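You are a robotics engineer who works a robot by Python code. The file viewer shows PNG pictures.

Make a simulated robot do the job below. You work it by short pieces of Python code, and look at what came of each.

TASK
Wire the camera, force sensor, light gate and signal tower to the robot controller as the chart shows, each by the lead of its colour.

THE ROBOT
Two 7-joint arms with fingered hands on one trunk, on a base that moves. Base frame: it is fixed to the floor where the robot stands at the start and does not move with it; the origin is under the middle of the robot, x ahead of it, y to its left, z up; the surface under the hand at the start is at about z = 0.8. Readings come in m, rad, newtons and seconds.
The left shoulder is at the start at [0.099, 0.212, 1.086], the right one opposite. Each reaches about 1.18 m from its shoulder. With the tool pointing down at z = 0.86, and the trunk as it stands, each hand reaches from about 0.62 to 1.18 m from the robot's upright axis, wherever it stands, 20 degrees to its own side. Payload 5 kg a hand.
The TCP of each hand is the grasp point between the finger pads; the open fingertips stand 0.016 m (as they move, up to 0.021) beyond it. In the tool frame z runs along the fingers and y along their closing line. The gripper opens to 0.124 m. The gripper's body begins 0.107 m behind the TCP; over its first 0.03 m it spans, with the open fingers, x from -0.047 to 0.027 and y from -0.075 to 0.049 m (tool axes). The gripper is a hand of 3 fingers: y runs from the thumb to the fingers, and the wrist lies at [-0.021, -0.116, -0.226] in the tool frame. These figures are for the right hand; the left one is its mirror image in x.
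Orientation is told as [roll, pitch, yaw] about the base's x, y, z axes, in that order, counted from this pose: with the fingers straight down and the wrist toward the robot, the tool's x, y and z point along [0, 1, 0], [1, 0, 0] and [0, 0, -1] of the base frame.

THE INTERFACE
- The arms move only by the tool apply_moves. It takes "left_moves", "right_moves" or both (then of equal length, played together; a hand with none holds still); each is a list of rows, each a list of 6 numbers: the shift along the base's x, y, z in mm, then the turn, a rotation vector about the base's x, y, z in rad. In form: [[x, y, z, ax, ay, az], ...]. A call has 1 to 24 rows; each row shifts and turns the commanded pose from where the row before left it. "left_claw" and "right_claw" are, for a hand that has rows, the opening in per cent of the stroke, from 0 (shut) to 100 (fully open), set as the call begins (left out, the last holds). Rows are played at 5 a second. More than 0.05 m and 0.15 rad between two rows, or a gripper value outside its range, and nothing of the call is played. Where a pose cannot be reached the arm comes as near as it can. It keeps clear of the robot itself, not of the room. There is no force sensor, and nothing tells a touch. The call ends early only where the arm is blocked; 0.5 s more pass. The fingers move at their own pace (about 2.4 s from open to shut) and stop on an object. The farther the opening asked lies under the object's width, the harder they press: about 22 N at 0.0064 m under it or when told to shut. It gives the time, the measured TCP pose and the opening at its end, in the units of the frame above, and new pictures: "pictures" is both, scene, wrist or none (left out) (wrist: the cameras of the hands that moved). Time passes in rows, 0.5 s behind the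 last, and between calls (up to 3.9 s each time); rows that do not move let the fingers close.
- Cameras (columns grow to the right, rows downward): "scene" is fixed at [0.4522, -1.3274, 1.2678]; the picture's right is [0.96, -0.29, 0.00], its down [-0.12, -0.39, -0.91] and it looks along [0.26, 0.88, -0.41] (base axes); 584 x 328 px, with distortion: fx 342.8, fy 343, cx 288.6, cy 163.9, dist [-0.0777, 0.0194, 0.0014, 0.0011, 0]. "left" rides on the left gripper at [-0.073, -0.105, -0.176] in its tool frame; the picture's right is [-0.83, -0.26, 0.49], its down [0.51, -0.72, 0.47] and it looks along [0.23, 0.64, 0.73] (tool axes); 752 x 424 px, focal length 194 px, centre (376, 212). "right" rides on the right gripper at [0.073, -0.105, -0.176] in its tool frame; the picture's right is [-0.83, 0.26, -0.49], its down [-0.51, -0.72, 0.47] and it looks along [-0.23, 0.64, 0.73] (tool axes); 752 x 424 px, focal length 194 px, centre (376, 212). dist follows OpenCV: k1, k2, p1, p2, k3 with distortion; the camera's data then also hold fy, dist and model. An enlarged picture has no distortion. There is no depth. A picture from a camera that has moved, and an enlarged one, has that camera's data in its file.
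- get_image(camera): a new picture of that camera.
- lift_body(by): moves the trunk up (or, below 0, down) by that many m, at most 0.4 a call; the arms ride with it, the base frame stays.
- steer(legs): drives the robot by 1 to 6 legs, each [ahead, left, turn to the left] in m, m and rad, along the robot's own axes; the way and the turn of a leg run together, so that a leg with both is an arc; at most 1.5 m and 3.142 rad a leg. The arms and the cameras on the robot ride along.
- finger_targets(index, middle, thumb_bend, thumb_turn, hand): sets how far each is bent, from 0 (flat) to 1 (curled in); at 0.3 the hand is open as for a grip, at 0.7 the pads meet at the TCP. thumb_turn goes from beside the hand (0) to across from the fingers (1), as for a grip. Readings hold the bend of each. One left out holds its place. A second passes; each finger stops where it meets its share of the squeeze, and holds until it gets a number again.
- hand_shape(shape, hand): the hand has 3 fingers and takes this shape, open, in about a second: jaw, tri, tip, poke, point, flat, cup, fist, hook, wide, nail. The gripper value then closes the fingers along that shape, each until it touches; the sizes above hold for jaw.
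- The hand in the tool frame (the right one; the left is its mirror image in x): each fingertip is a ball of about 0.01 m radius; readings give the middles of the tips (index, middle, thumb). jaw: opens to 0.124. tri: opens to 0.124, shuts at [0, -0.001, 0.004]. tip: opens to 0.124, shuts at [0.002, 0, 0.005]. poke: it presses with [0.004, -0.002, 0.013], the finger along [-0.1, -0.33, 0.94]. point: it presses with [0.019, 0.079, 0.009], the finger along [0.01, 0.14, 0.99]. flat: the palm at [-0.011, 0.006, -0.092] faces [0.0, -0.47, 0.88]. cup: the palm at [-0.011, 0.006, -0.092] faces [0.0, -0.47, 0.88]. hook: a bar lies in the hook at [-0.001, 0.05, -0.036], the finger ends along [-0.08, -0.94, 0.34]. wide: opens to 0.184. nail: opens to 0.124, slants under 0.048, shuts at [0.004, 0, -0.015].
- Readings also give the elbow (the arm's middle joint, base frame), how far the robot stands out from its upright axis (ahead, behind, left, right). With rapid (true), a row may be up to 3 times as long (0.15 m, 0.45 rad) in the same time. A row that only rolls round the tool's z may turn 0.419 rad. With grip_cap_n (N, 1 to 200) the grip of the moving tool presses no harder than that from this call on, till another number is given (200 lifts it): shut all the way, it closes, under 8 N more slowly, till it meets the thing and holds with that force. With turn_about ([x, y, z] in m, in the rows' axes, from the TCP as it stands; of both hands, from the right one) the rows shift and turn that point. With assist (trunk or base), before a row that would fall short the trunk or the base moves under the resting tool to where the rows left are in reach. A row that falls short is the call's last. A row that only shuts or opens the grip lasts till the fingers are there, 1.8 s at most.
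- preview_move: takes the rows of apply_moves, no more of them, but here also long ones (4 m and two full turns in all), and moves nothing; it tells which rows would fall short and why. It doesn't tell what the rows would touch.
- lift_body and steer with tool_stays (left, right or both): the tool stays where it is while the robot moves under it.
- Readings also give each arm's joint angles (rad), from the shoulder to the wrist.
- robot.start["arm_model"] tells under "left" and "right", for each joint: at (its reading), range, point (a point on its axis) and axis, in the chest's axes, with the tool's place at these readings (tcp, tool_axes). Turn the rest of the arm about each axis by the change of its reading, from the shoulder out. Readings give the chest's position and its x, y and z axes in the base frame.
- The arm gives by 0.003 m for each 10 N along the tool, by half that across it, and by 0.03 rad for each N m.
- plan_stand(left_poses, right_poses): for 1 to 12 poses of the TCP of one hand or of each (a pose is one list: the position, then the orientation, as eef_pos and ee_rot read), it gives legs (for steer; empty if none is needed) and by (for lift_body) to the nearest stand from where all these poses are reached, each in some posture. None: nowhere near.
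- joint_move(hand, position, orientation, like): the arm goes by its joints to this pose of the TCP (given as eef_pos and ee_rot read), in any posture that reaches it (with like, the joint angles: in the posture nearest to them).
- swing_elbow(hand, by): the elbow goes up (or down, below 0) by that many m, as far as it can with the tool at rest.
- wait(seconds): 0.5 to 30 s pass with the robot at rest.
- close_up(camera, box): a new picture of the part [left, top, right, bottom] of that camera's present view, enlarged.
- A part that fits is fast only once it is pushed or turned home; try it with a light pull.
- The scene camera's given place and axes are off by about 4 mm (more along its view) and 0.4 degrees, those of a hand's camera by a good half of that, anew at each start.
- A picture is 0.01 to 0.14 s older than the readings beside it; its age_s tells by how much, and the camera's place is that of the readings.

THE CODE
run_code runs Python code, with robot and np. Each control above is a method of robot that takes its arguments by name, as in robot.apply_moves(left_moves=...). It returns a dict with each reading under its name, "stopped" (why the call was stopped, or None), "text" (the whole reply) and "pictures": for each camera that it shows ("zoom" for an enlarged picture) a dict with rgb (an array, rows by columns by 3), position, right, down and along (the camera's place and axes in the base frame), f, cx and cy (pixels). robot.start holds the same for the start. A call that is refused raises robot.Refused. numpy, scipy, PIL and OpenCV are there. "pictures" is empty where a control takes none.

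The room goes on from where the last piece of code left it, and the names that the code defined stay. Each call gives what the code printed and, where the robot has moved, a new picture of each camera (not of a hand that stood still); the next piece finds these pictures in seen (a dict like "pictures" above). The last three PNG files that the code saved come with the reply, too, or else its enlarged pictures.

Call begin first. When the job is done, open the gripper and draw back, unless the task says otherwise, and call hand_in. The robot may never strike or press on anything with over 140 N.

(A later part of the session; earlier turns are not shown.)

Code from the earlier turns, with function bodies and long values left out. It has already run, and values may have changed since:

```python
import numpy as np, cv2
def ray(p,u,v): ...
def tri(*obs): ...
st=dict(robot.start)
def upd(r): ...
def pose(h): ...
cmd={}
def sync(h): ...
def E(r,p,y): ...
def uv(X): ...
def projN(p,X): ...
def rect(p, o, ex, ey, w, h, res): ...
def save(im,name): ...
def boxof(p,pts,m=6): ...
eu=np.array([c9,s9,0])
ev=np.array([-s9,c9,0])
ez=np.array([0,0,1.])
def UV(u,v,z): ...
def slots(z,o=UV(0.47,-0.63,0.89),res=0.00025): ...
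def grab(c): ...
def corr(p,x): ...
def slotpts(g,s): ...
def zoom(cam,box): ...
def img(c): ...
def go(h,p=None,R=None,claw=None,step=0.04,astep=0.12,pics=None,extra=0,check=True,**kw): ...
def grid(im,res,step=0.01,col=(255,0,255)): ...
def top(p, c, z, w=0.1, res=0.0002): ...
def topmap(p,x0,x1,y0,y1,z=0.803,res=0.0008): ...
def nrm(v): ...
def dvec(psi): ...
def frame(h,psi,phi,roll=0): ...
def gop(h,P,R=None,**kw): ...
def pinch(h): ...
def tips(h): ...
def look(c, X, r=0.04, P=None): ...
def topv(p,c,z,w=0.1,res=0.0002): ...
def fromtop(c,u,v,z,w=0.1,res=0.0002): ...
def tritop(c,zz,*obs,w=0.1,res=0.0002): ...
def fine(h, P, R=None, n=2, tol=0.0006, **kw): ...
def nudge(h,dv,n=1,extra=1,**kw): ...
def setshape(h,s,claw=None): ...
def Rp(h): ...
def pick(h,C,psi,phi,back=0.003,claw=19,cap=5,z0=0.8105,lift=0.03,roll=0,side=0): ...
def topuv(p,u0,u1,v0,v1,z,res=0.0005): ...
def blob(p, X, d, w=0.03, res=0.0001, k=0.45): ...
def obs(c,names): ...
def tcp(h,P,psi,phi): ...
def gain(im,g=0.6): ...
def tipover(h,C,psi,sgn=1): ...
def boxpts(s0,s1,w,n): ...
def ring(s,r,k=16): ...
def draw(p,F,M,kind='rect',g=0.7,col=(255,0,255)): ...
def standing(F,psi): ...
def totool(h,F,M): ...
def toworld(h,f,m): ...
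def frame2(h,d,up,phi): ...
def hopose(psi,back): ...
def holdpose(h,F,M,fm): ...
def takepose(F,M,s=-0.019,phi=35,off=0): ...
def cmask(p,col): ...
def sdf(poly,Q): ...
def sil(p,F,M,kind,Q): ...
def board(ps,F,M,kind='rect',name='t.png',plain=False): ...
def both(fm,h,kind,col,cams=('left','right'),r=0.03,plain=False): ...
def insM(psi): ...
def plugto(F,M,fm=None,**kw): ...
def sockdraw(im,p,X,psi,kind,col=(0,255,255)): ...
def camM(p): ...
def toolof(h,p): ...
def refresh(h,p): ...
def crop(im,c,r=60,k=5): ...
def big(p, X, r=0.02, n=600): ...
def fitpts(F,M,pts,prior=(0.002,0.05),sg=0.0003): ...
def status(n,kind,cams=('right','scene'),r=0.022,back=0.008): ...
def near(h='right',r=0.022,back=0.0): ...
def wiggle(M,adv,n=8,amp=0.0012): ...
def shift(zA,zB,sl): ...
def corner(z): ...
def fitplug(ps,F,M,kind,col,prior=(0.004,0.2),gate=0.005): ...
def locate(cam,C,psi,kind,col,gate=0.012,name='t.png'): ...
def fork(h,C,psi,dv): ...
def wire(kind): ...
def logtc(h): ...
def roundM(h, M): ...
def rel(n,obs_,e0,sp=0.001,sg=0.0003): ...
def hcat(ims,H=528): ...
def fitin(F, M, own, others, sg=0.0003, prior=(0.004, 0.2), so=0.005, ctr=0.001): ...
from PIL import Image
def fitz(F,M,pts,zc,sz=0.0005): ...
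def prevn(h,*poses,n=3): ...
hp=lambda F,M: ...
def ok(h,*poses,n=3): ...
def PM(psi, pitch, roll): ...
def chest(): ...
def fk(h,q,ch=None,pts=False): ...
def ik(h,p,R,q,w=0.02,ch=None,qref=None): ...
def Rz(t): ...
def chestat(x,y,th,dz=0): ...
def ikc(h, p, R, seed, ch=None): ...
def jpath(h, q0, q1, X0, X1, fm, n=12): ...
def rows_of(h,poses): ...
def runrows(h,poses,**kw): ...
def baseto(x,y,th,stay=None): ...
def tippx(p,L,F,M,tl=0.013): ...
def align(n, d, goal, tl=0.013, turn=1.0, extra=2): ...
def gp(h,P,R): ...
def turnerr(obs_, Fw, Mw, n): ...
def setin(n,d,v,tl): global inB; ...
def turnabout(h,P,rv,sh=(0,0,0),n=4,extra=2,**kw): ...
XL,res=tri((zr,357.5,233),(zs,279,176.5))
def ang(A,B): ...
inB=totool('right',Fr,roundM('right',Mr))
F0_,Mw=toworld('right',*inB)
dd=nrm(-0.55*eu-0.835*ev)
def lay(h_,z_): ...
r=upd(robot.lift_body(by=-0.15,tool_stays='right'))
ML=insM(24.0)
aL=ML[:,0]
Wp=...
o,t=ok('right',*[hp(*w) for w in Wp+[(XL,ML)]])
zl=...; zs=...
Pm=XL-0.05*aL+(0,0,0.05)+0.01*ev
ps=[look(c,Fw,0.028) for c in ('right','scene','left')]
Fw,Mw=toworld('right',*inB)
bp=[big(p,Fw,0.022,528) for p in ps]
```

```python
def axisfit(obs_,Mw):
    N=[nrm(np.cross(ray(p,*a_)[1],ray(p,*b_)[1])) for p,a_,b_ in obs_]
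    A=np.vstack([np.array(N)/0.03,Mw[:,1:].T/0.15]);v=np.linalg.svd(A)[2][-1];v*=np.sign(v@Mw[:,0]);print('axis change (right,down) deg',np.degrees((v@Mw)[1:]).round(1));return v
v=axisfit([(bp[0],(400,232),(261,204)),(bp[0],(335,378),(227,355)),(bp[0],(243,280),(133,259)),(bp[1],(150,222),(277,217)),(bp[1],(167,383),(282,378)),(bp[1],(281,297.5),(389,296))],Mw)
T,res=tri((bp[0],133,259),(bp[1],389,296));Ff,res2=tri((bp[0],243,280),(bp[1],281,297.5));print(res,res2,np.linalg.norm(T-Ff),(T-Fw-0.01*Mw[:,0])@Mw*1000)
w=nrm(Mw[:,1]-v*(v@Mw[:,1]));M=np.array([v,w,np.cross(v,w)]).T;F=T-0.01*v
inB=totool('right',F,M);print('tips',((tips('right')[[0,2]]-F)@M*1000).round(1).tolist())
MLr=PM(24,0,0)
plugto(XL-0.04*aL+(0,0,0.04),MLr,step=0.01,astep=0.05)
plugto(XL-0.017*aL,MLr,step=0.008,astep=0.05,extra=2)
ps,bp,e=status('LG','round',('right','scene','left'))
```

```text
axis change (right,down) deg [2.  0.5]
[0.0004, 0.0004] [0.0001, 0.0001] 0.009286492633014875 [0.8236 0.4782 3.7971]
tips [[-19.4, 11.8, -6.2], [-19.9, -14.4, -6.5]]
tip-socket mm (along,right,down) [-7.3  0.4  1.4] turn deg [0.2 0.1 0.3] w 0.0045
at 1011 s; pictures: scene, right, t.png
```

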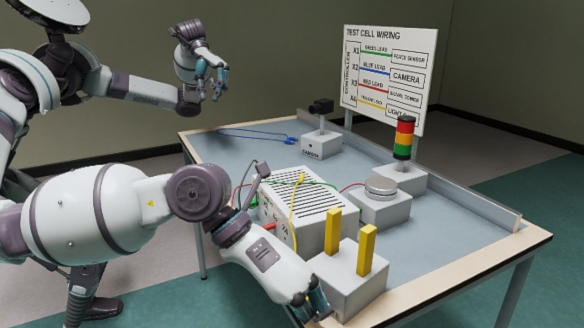

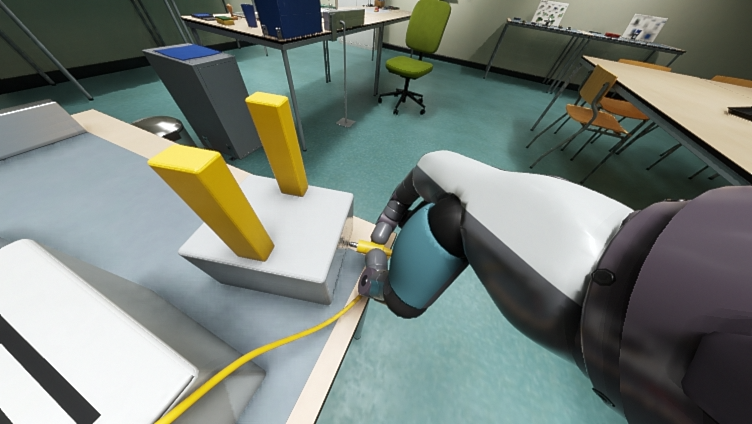

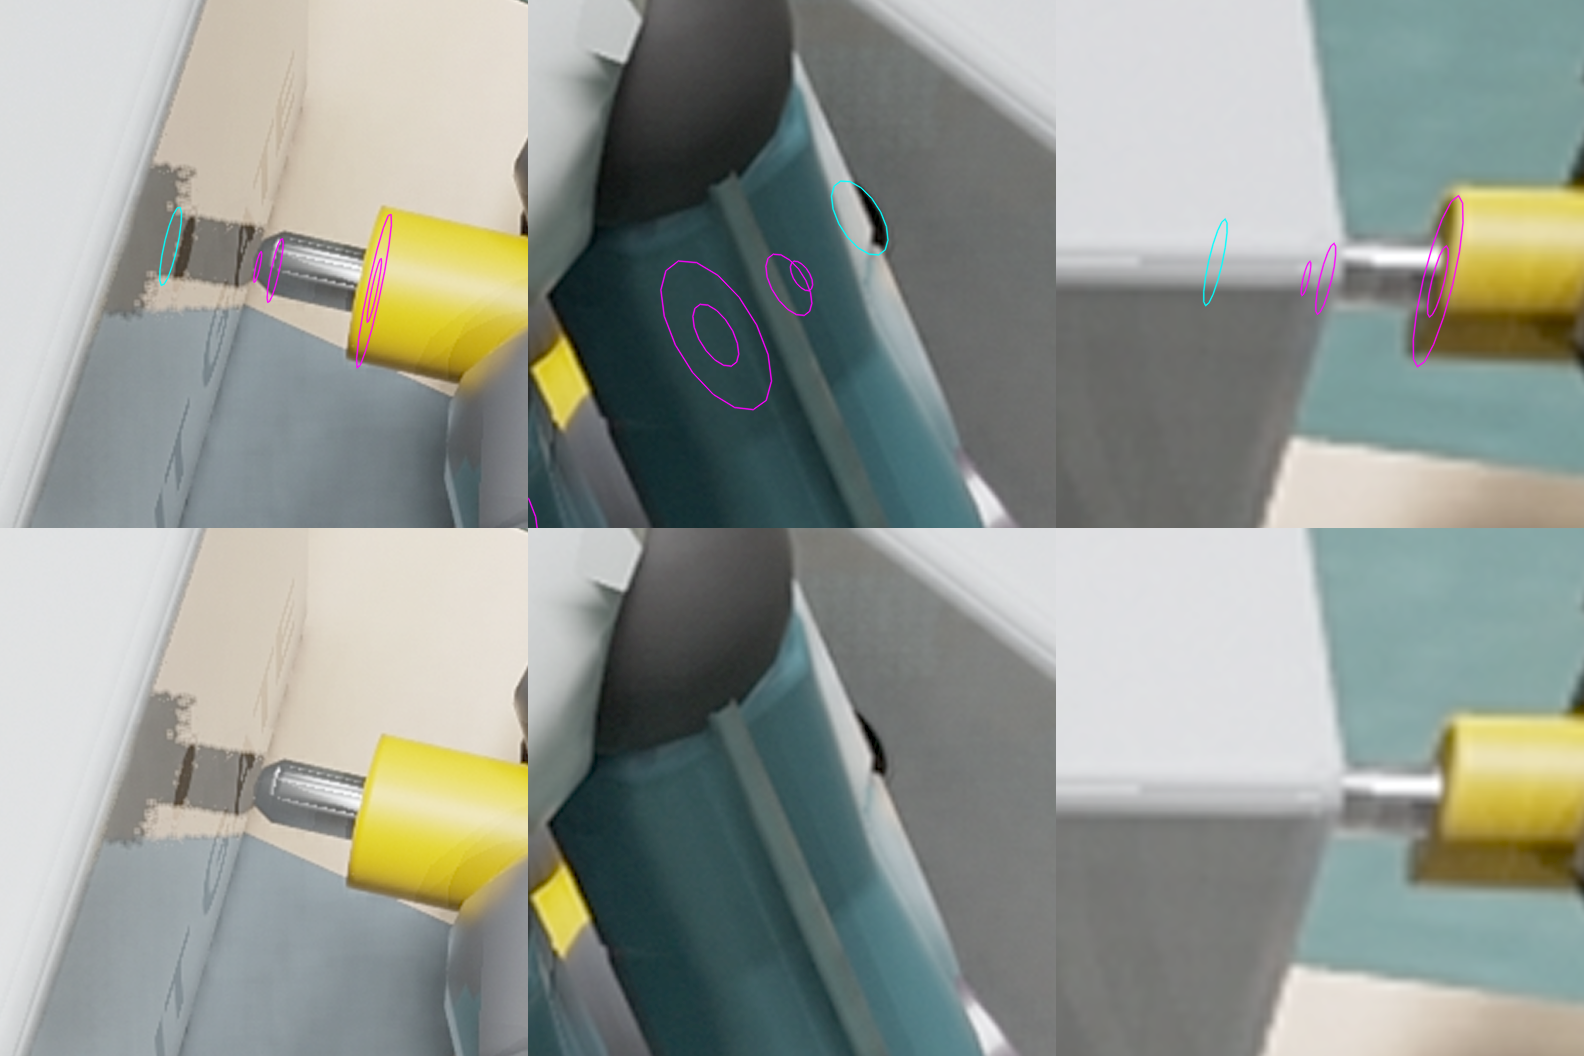

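```python
nudge('right',ML@np.array([0.003,-0.0004,-0.0008]),n=2,extra=2)
ps,bp,e=status('LG','round',('right','scene','left'));a_=Image.open('t.png').copy() if False else None
im0=np.hstack([gain(p['rgb'],0.6) for p in bp])
nudge('right',ML@np.array([0.007,0,0]),n=6,extra=2)
ps,bp,e=status('LG','round',('right','scene','left'));print((cmd['right'][0]-pose('right')[0])@ML*1000)
save(np.vstack([im0,np.hstack([gain(p['rgb'],0.6) for p in bp])]),'t.png')
```

```text
tip-socket mm (along,right,down) [-2.7  0.8  0.7] turn deg [0.2 0.1 0.2] w 0.0045
tip-socket mm (along,right,down) [2.9 0.1 0.6] turn deg [0.1 0.2 0.2] w 0.0045
[ 0.0664 -0.3763 -1.4958]
at 1014 s; pictures: scene, right, t.png
```

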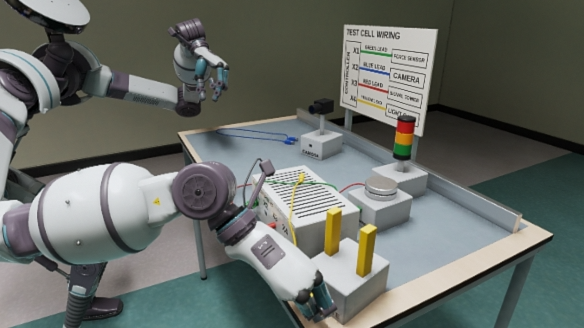

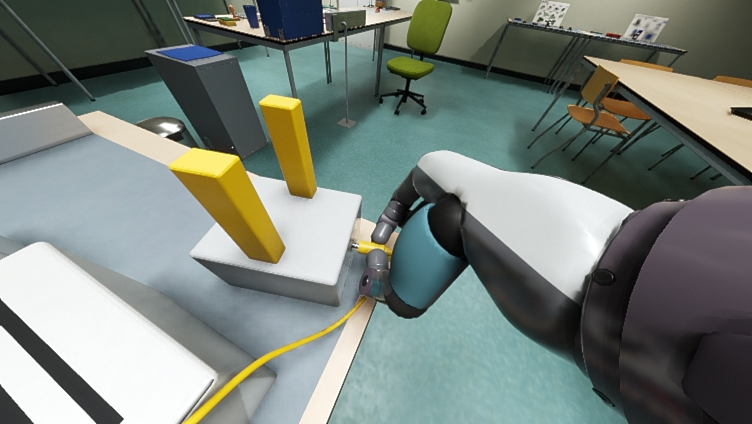

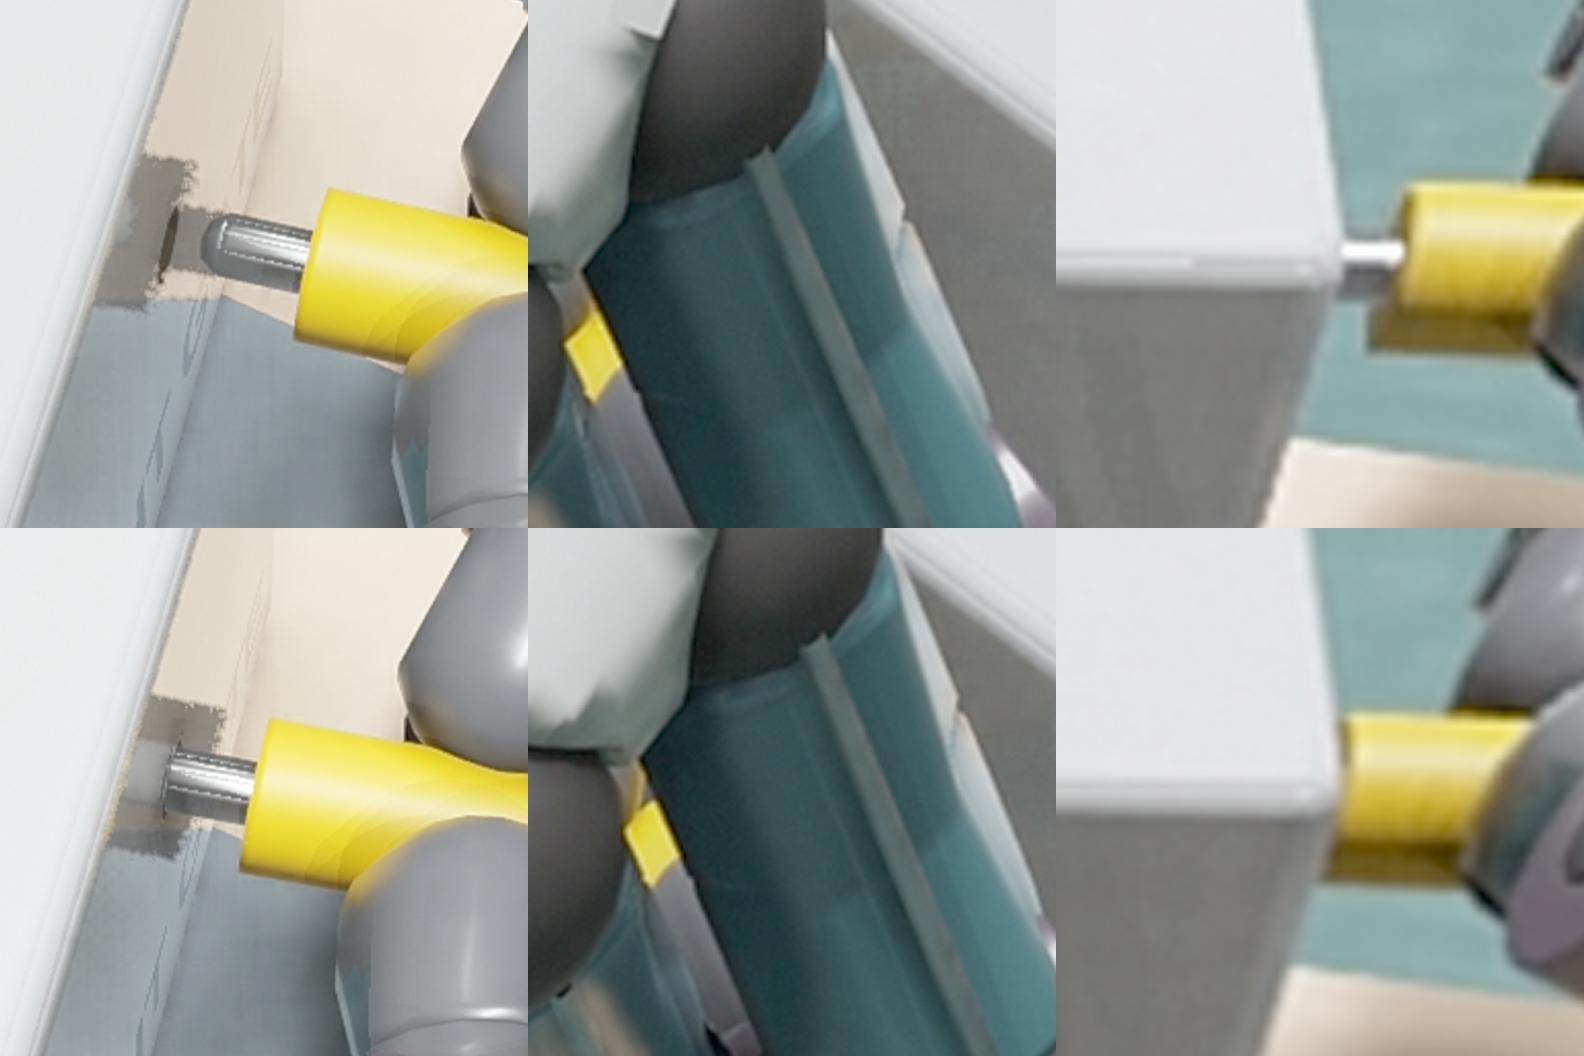

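```python
nudge('right',ML@np.array([0.003,0,0.0005]),n=3,extra=0,right_claw=0,grip_cap_n=25)
turnabout('right',XL-0.014*aL,(0,0,-3),sh=ML@np.array([0.002,0,0.0005]),n=3,extra=0)
wiggle(ML,0.004,n=8,amp=0.0007)
ps,bp,e=status('LG','round',('right','scene','left'));print((cmd['right'][0]-pose('right')[0])@ML*1000,((tips('right')-XL)@ML*1000).round(1))
```

```text
tip-socket mm (along,right,down) [10.4  1.  -0.4] turn deg [-0.1  0.5  3.1] w 0.0034
[ 1.4799 -0.3407  0.4187] [[-20.4  11.1  -7.3]
 [-58.8  -7.  -51.2]
 [-20.6 -14.9  -7.6]]
at 1018 s; pictures: scene, right, t.png
```

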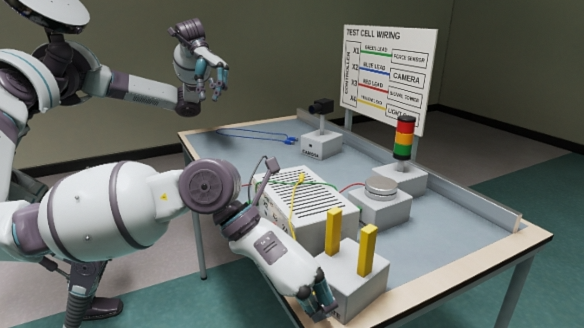

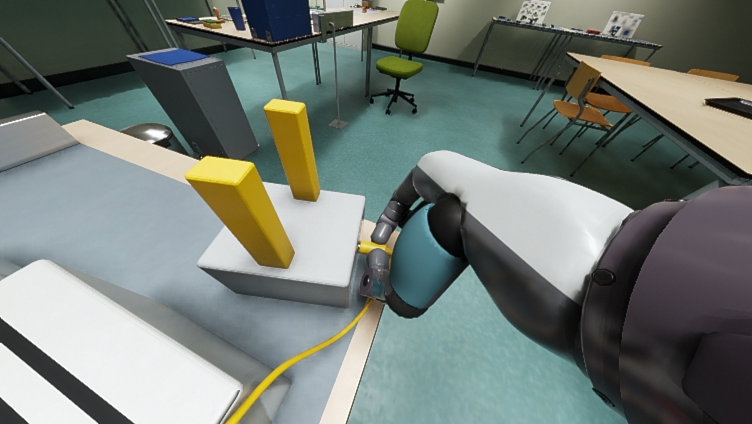

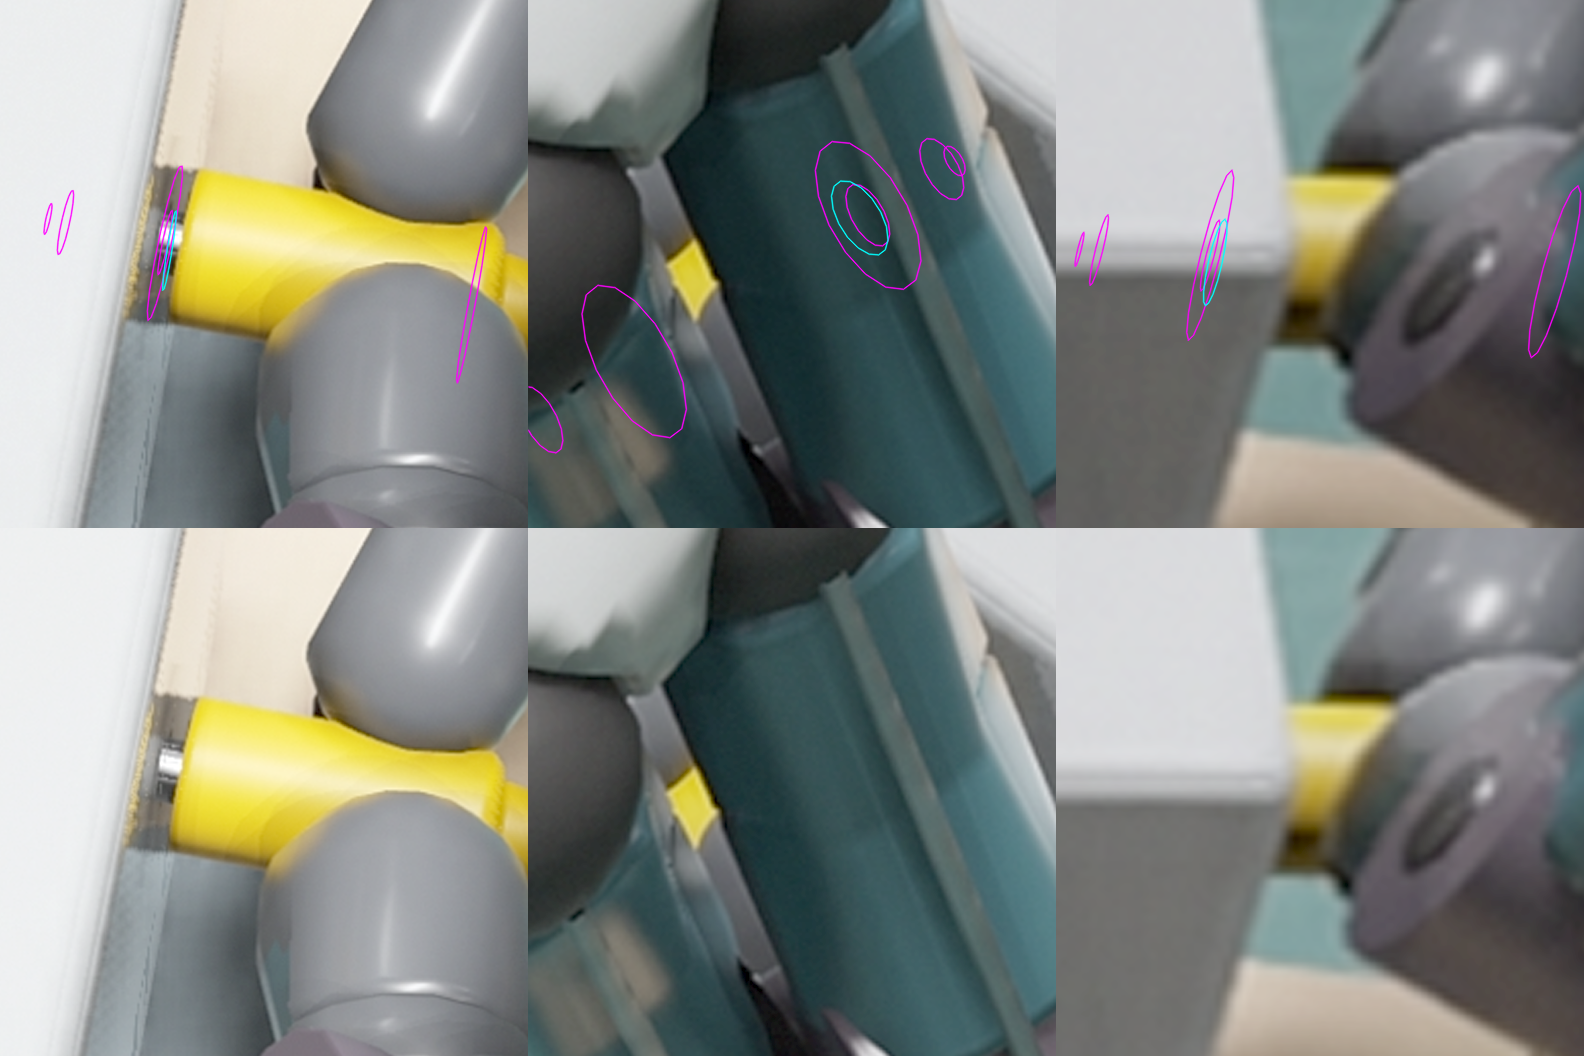

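```python
wiggle(ML,0.004,n=8,amp=0.0007)
ps,bp,e=status('LG','round',('right','scene','left'));print((cmd['right'][0]-pose('right')[0])@ML*1000,((tips('right')-XL)@ML*1000).round(1))
```

```text
tip-socket mm (along,right,down) [13.2  1.4  0.5] turn deg [0.  0.5 3.1] w 0.0034
[ 2.722  -0.6944 -0.5091] [[-17.7  11.5  -6.4]
 [-56.1  -6.6 -50.2]
 [-17.9 -14.5  -6.7]]
at 1020 s; pictures: scene, t.png
```

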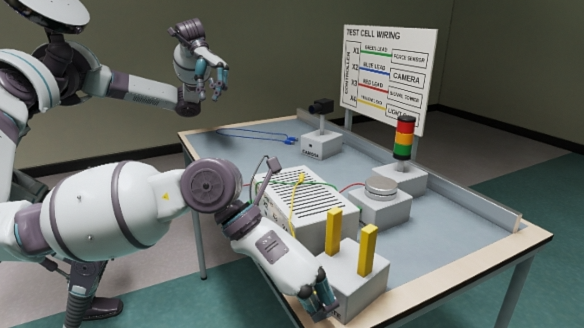

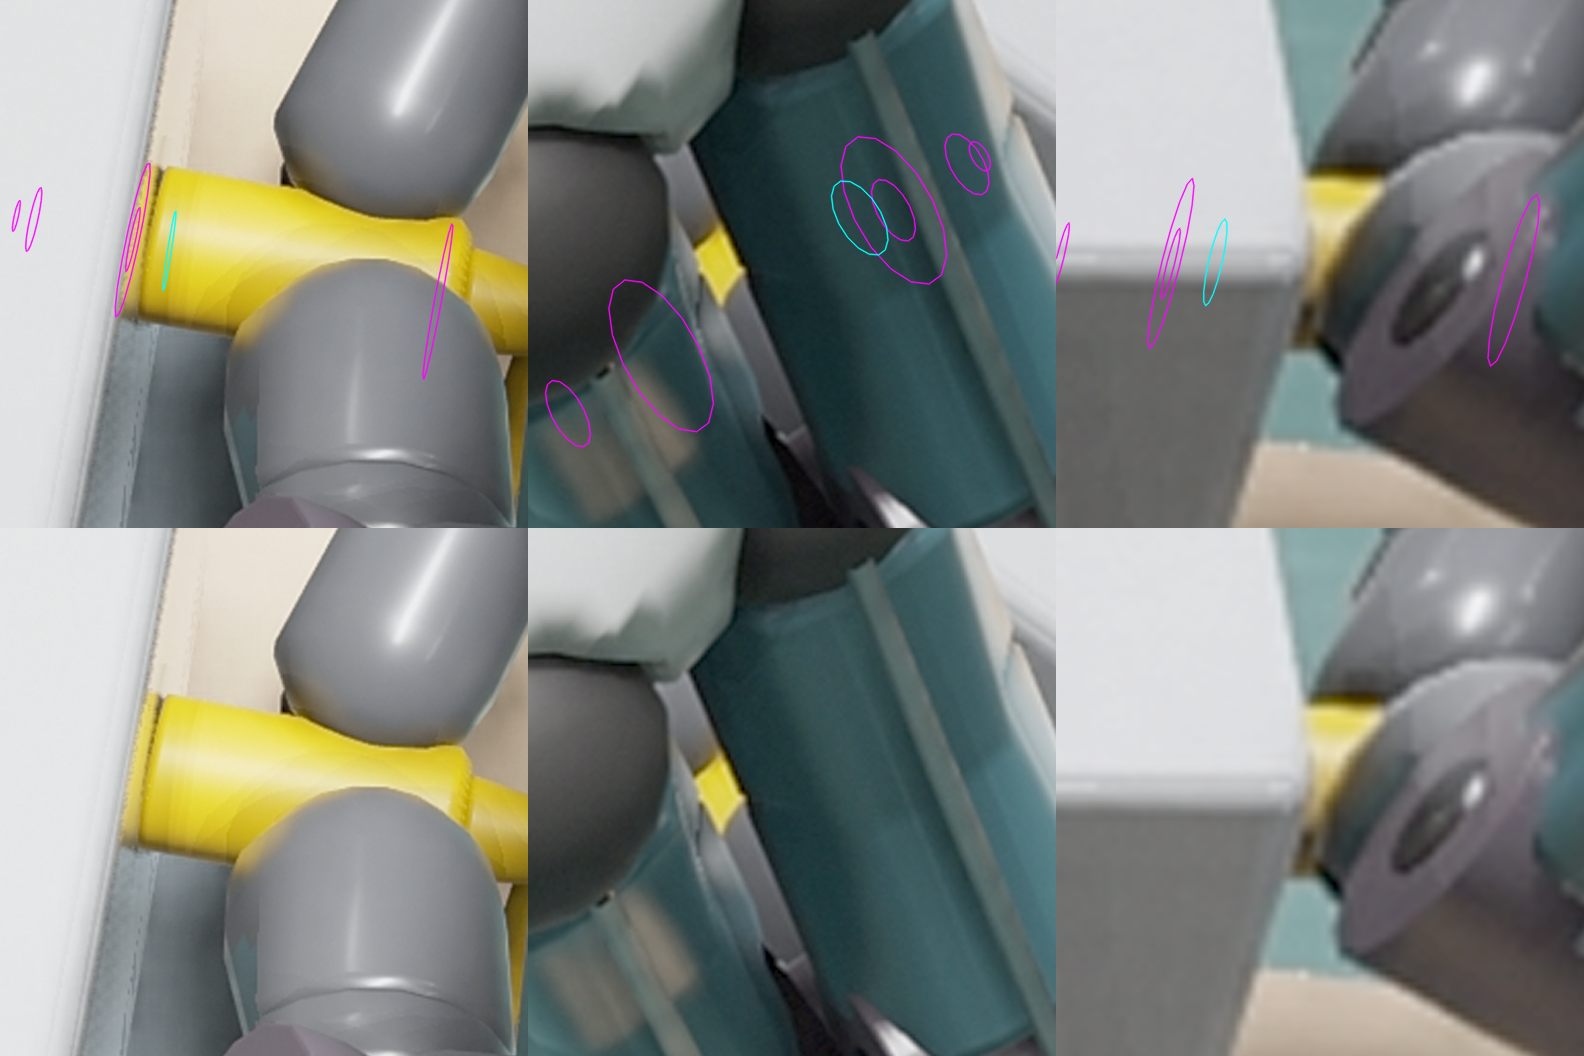

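```python
nudge('right',-0.0065*aL,n=6,extra=2)
ps,bp,e=status('LG','round',('right','scene','left'));print((cmd['right'][0]-pose('right')[0])@ML*1000,((tips('right')-XL)@ML*1000).round(1))
```

```text
tip-socket mm (along,right,down) [11.3 -0.3  1. ] turn deg [-0.1  0.4  3. ] w 0.0034
[-1.9093  0.9551 -0.9746] [[-19.5   9.8  -5.9]
 [-57.8  -8.2 -49.8]
 [-18.3 -15.3  -6.6]]
at 1022 s; pictures: scene, t.png
```

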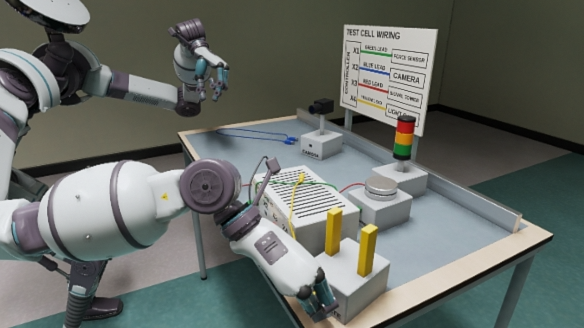

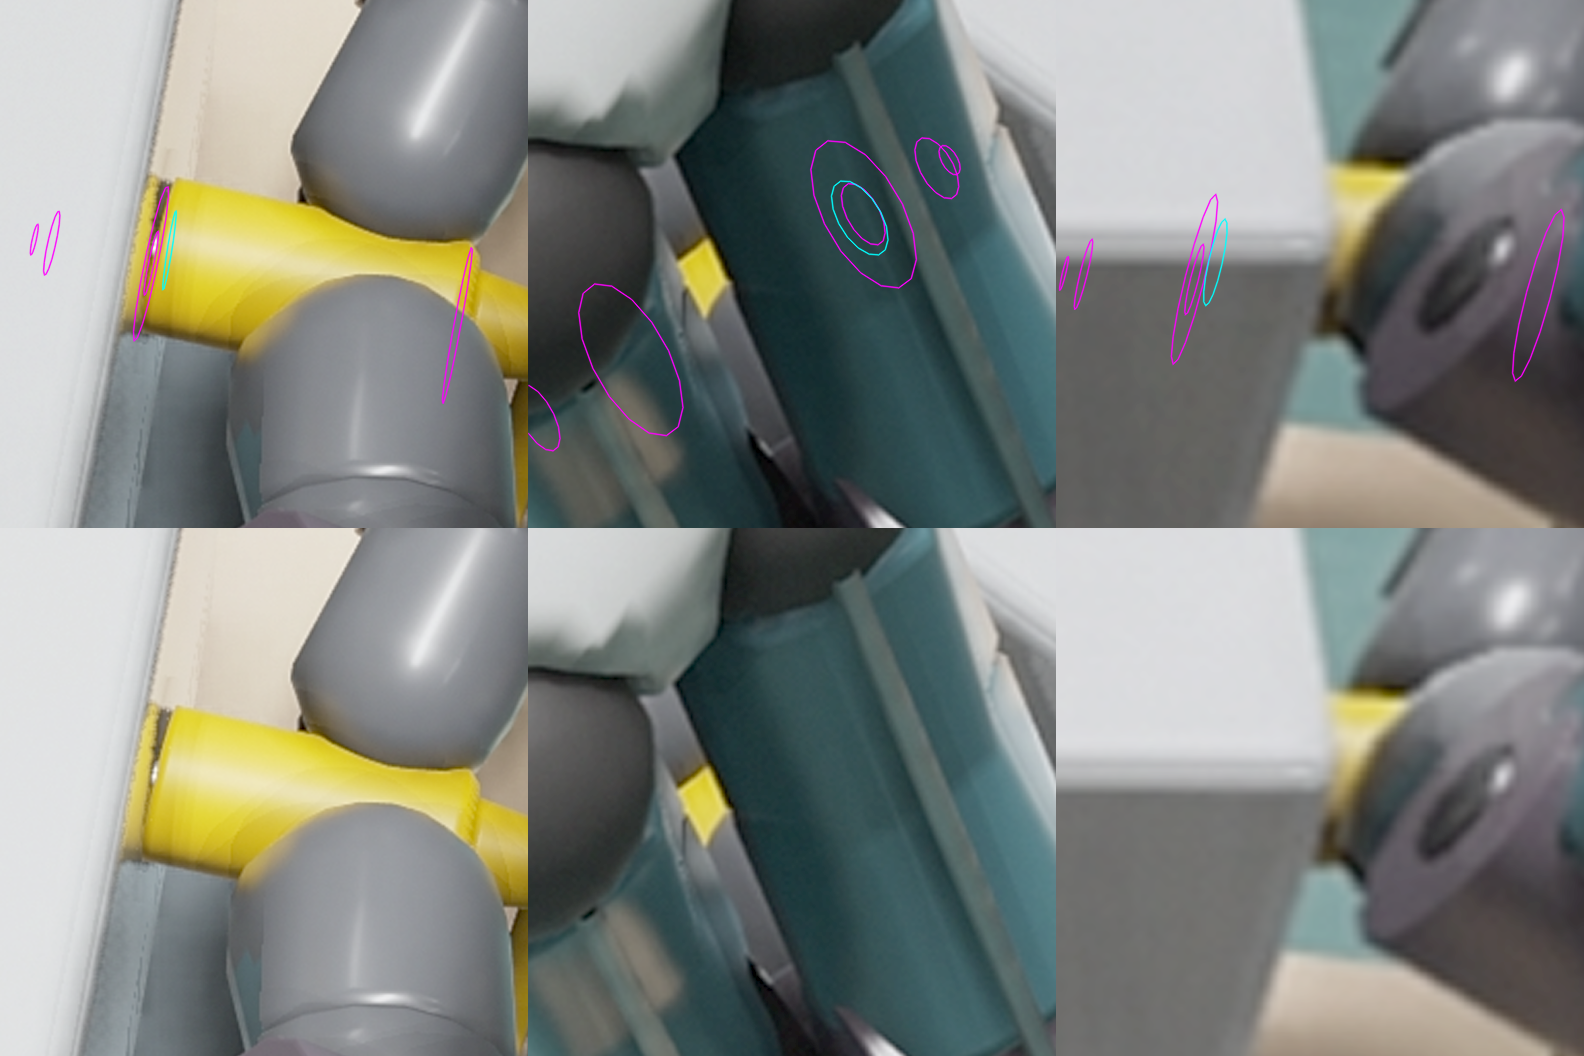

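```python
wiggle(ML,0.0075,n=8,amp=0.0004)
ps,bp,e=status('LG','round',('right',));im0=gain(bp[0]['rgb'],0.6);print((cmd['right'][0]-pose('right')[0])@ML*1000)
nudge('right',-0.0015*aL,n=1,extra=0)
nudge('right',(0,0,0),extra=4,right_claw=19)
sync('right')
nudge('right',-0.006*aL+(0,0,0.006),n=2,extra=1)
ps,bp,e=status('LG','round',('right',));im1=gain(bp[0]['rgb'],0.6)
nudge('right',-0.02*aL+(0,0,0.07),n=6,extra=1)
zr=look('right',XL-0.01*aL,0.03);zs=look('scene',UV(0.52,-0.86,0.88),0.15);zl=look('left',UV(0.52,-0.82,0.89),0.15)
save(hcat([im0,im1,gain(zr['rgb'])],424),'t.png');save(hcat([zs['rgb'],zl['rgb']],424),'a.png')
```

```text
tip-socket mm (along,right,down) [12.5  1.5  1.5] turn deg [-0.   0.4  3.3] w 0.0034
[ 4.4099 -0.7079 -1.4887]
tip-socket mm (along,right,down) [ 9.9  0.6 -4. ] turn deg [-0.   0.4  3.2] w 0.0253
at 1029 s; pictures: scene, right, t.png, a.png
```

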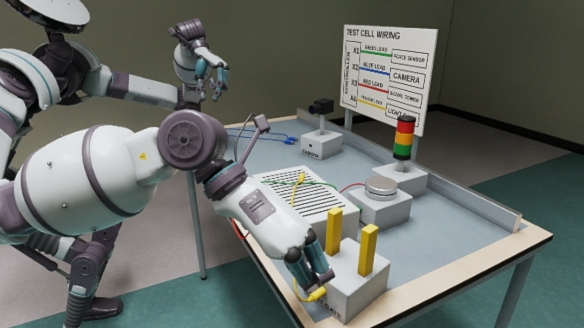

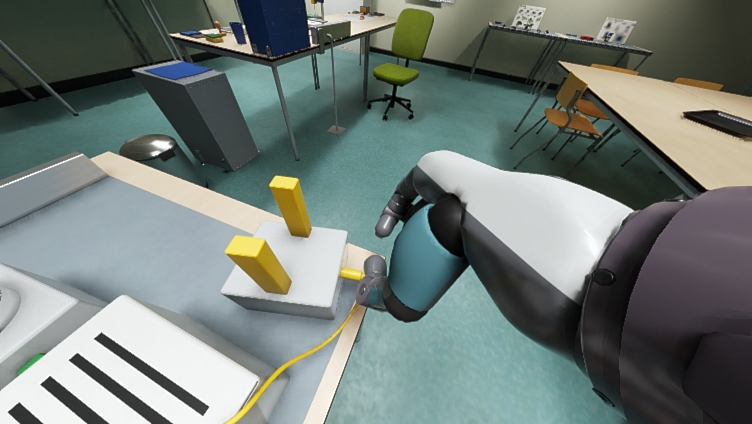

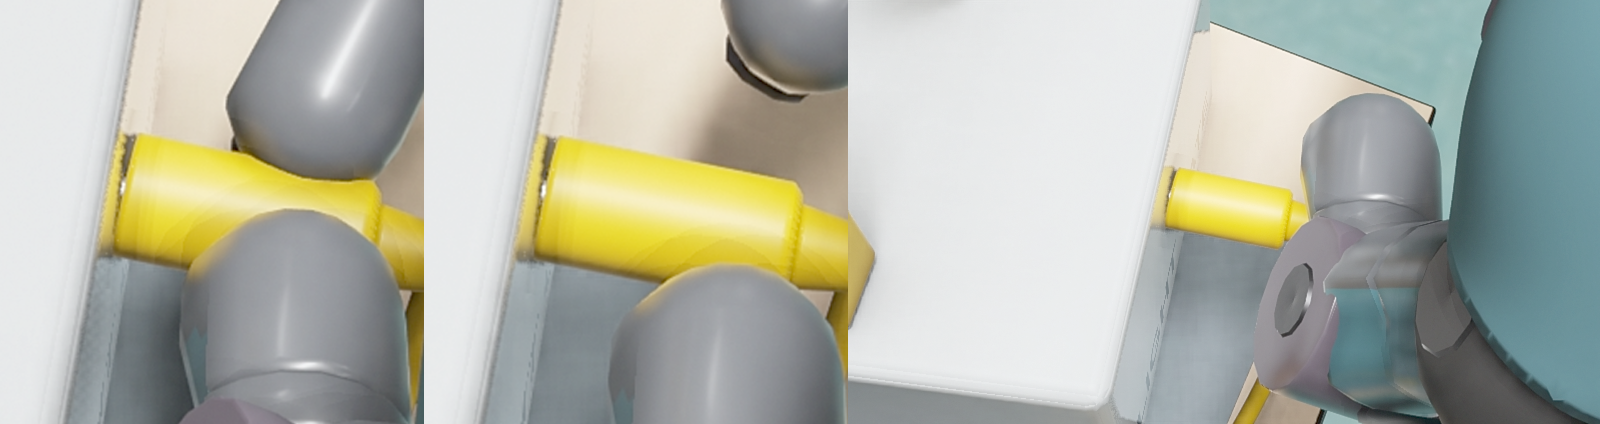

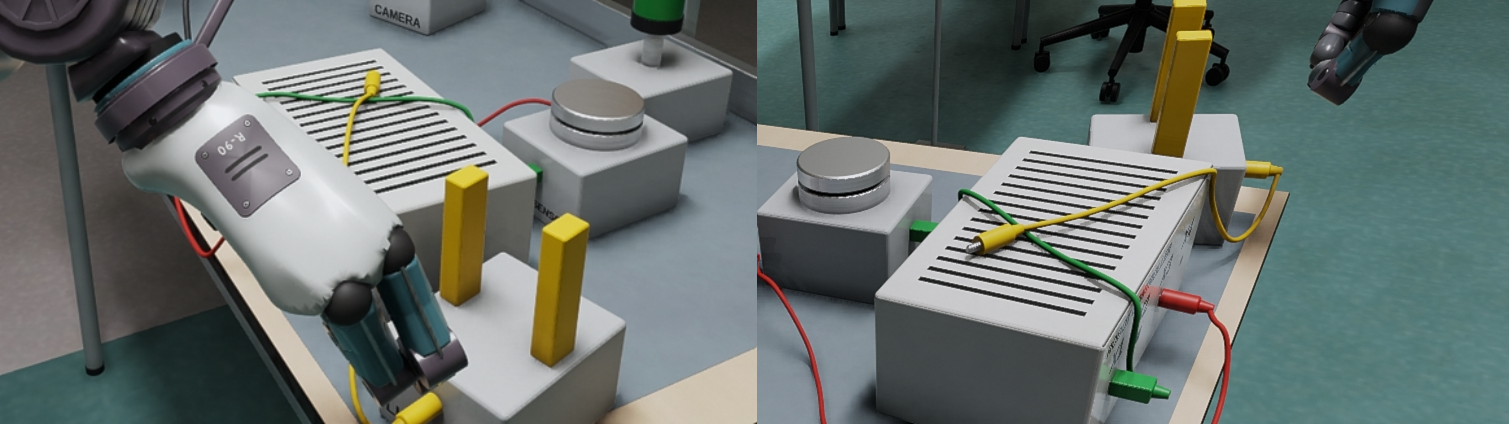

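```python
sync('right');go('right',cmd['right'][0]+np.array([0,0.02,0.09]))
Cy=UV(0.585,-0.712,0.9065)
Rk=frame('right',72,24)
gop('right',Cy-0.05*dvec(72)+(0,0,0.12),Rk)
gop('right',Cy-0.04*dvec(72)+(0,0,0.07),Rk,extra=1);print(np.round(st['right_joint angles'],2),st['right_elbow'])
z=look('right',Cy,0.05);zs=look('scene',Cy,0.05)
save(np.hstack([topv(z,Cy,0.9065,0.14,0.0003),topv(zs,Cy,0.9065,0.14,0.0003)]),'a.png');save(z['rgb'],'b.png')
```

```text
[ 1.51  1.   -0.35  1.53  1.2  -1.39  0.57] [0.149, -0.6983, 0.9426]
at 1033 s; pictures: scene, right, a.png, b.png
```

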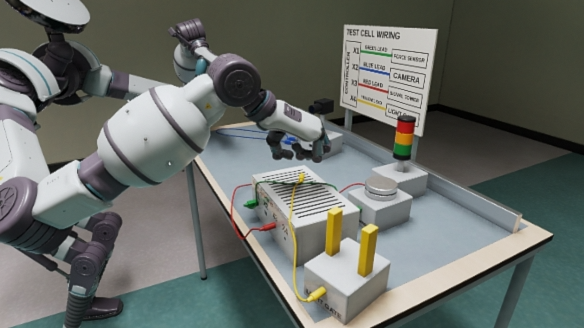

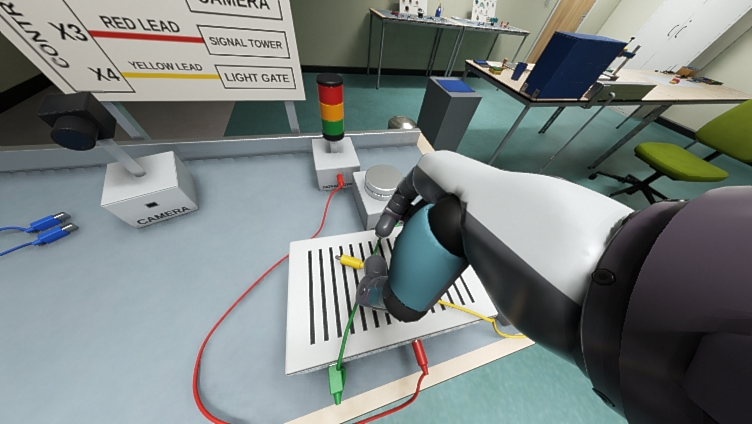

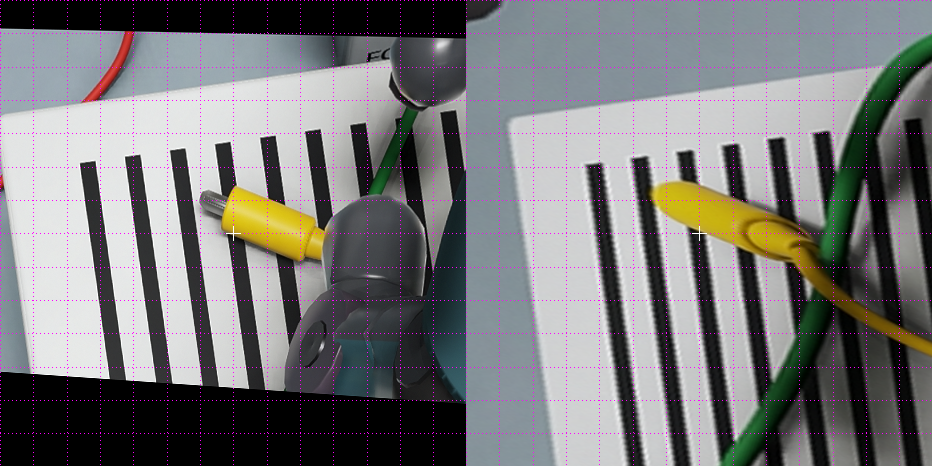

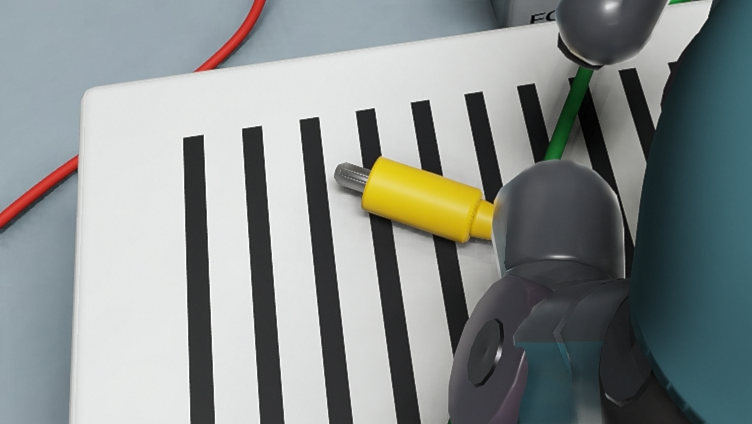

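```python
C=Cy+np.array([0.0027,-0.0105,0]);psi=67
F,M=standing(C[:2]+0.0125*dvec(psi)[:2],psi);F[2]=0.9065
pr_=(0.02,1e-5,0.02,1e-4,0.5,1e-4)
F,M=fitplug([z],F,M,'round','yellow',prior=pr_,gate=0.006);F,M=fitplug([z],F,M,'round','yellow',prior=pr_,gate=0.003)
C=F-0.0125*M[:,0];psi=np.degrees(np.arctan2(M[1,0],M[0,0]));print(C,psi)
im0=draw(z,F,M,'round')
r=upd(robot.swing_elbow(hand='right',by=0.15));print(np.round(st['right_joint angles'],2),st['right_elbow']);sync('right')
pick('right',C,psi,24,back=0.005,lift=0,z0=0.9105)
z=look('right',C,0.035)
Fr,Mr=fitplug([z],F,M,'round','yellow',prior=(0.004,1e-4,0.004,1e-4,0.3,1e-4),gate=0.004)
save(np.hstack([im0,draw(z,Fr,Mr,'round')]),'t.png')
```

```text
fit shift mm (axis,wide,narrow) [ 0.6  0.  -0.1] turn deg [-0.   0.7  0. ]
fit shift mm (axis,wide,narrow) [ 0.  0. -0.] turn deg [-0.  0.  0.]
[ 0.6921 -0.6217  0.9065] 67.71893319939494
[ 2.23  1.26 -1.43  1.53  1.57 -1.    0.65] [0.099, -0.7395, 1.0926]
right pinch [ 0.6893 -0.6257  0.9244] err mm [-0.9  0.6 -0.1]
[ 0.6906 -0.6248  0.9125] [0.9118 0.915 ]
0 [ 0.6906 -0.6249  0.9118] [0.9111 0.9143]
1 [ 0.691  -0.6243  0.9105] [0.9098 0.913 ]
2 [ 0.691  -0.6245  0.9105] [0.9099 0.913 ]
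shut [ 0.6906 -0.6241  0.9102] 0.0062 [0.0067, 0.0095, -0.0141] [0.0025, -0.0183, -0.0173]
fit shift mm (axis,wide,narrow) [-0.7 -0.  -4.1] turn deg [-0.   8.9  0. ]
at 1043 s; pictures: scene, right, t.png
```

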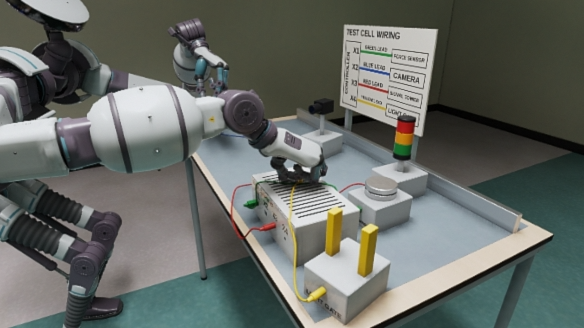

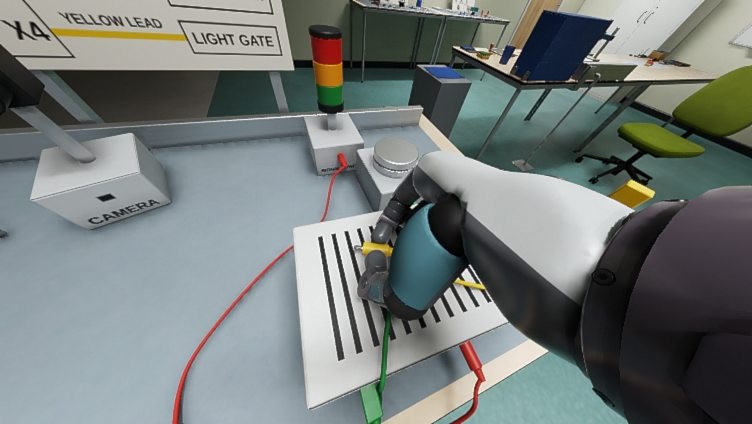

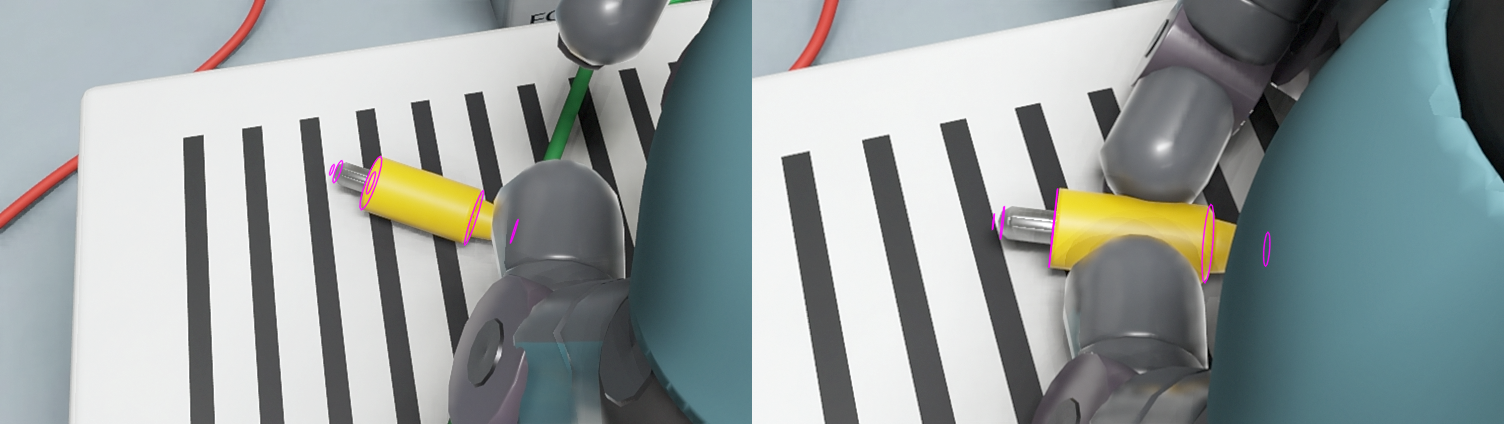

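```python
nudge('right',(0,0,0),extra=5,right_claw=19)
z=look('right',C,0.035)
F,M=fitplug([z],Fr,Mr,'round','yellow',prior=(0.004,1e-5,0.004,1e-4,0.3,1e-4),gate=0.005)
C=F-0.0125*M[:,0];psi=np.degrees(np.arctan2(M[1,0],M[0,0]));print(C,psi)
im0=draw(z,F,M,'round')
nudge('right',(0,0,0.008),n=2)
Pg=np.array([C[0],C[1],0.9105])-0.0065*dvec(psi)-0.0025*dvec(psi+90)
fine('right',Pg+(0,0,0.008),frame('right',psi+2,24),step=0.01)
e_=Pg-pinch('right');nudge('right',(e_[0],e_[1],e_[2]+0.003),n=2)
for i in range(3): nudge('right',(0,0,-0.0015));print(pinch('right'))
nudge('right',(0,0,0),extra=6,right_claw=0,grip_cap_n=5);print(st['right_gripper_width'],st['right_fingertips'])
z=look('right',C,0.035)
Fr,Mr=fitplug([z],F,M,'round','yellow',prior=(0.004,1e-4,0.004,1e-4,0.3,1e-4),gate=0.004)
save(np.hstack([im0,draw(z,Fr,Mr,'round')]),'t.png')
```

```text
fit shift mm (axis,wide,narrow) [-0.1  0.   0.1] turn deg [-0. -0. -0.]
[ 0.6881 -0.6209  0.9065] 76.58837571903074
right pinch [ 0.6898 -0.6281  0.9175] err mm [ 0.8 -0.3 -1. ]
[ 0.6881 -0.6282  0.9125]
[ 0.6882 -0.6285  0.9111]
[ 0.6881 -0.6285  0.9106]
0.0064 [[0.0062, 0.0114, -0.0151], [-0.0132, -0.0049, -0.0667], [0.0028, -0.0157, -0.0168]]
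fit shift mm (axis,wide,narrow) [-0.  0. -2.] turn deg [-0.   3.9 -0. ]
at 1054 s; pictures: scene, right, t.png
```

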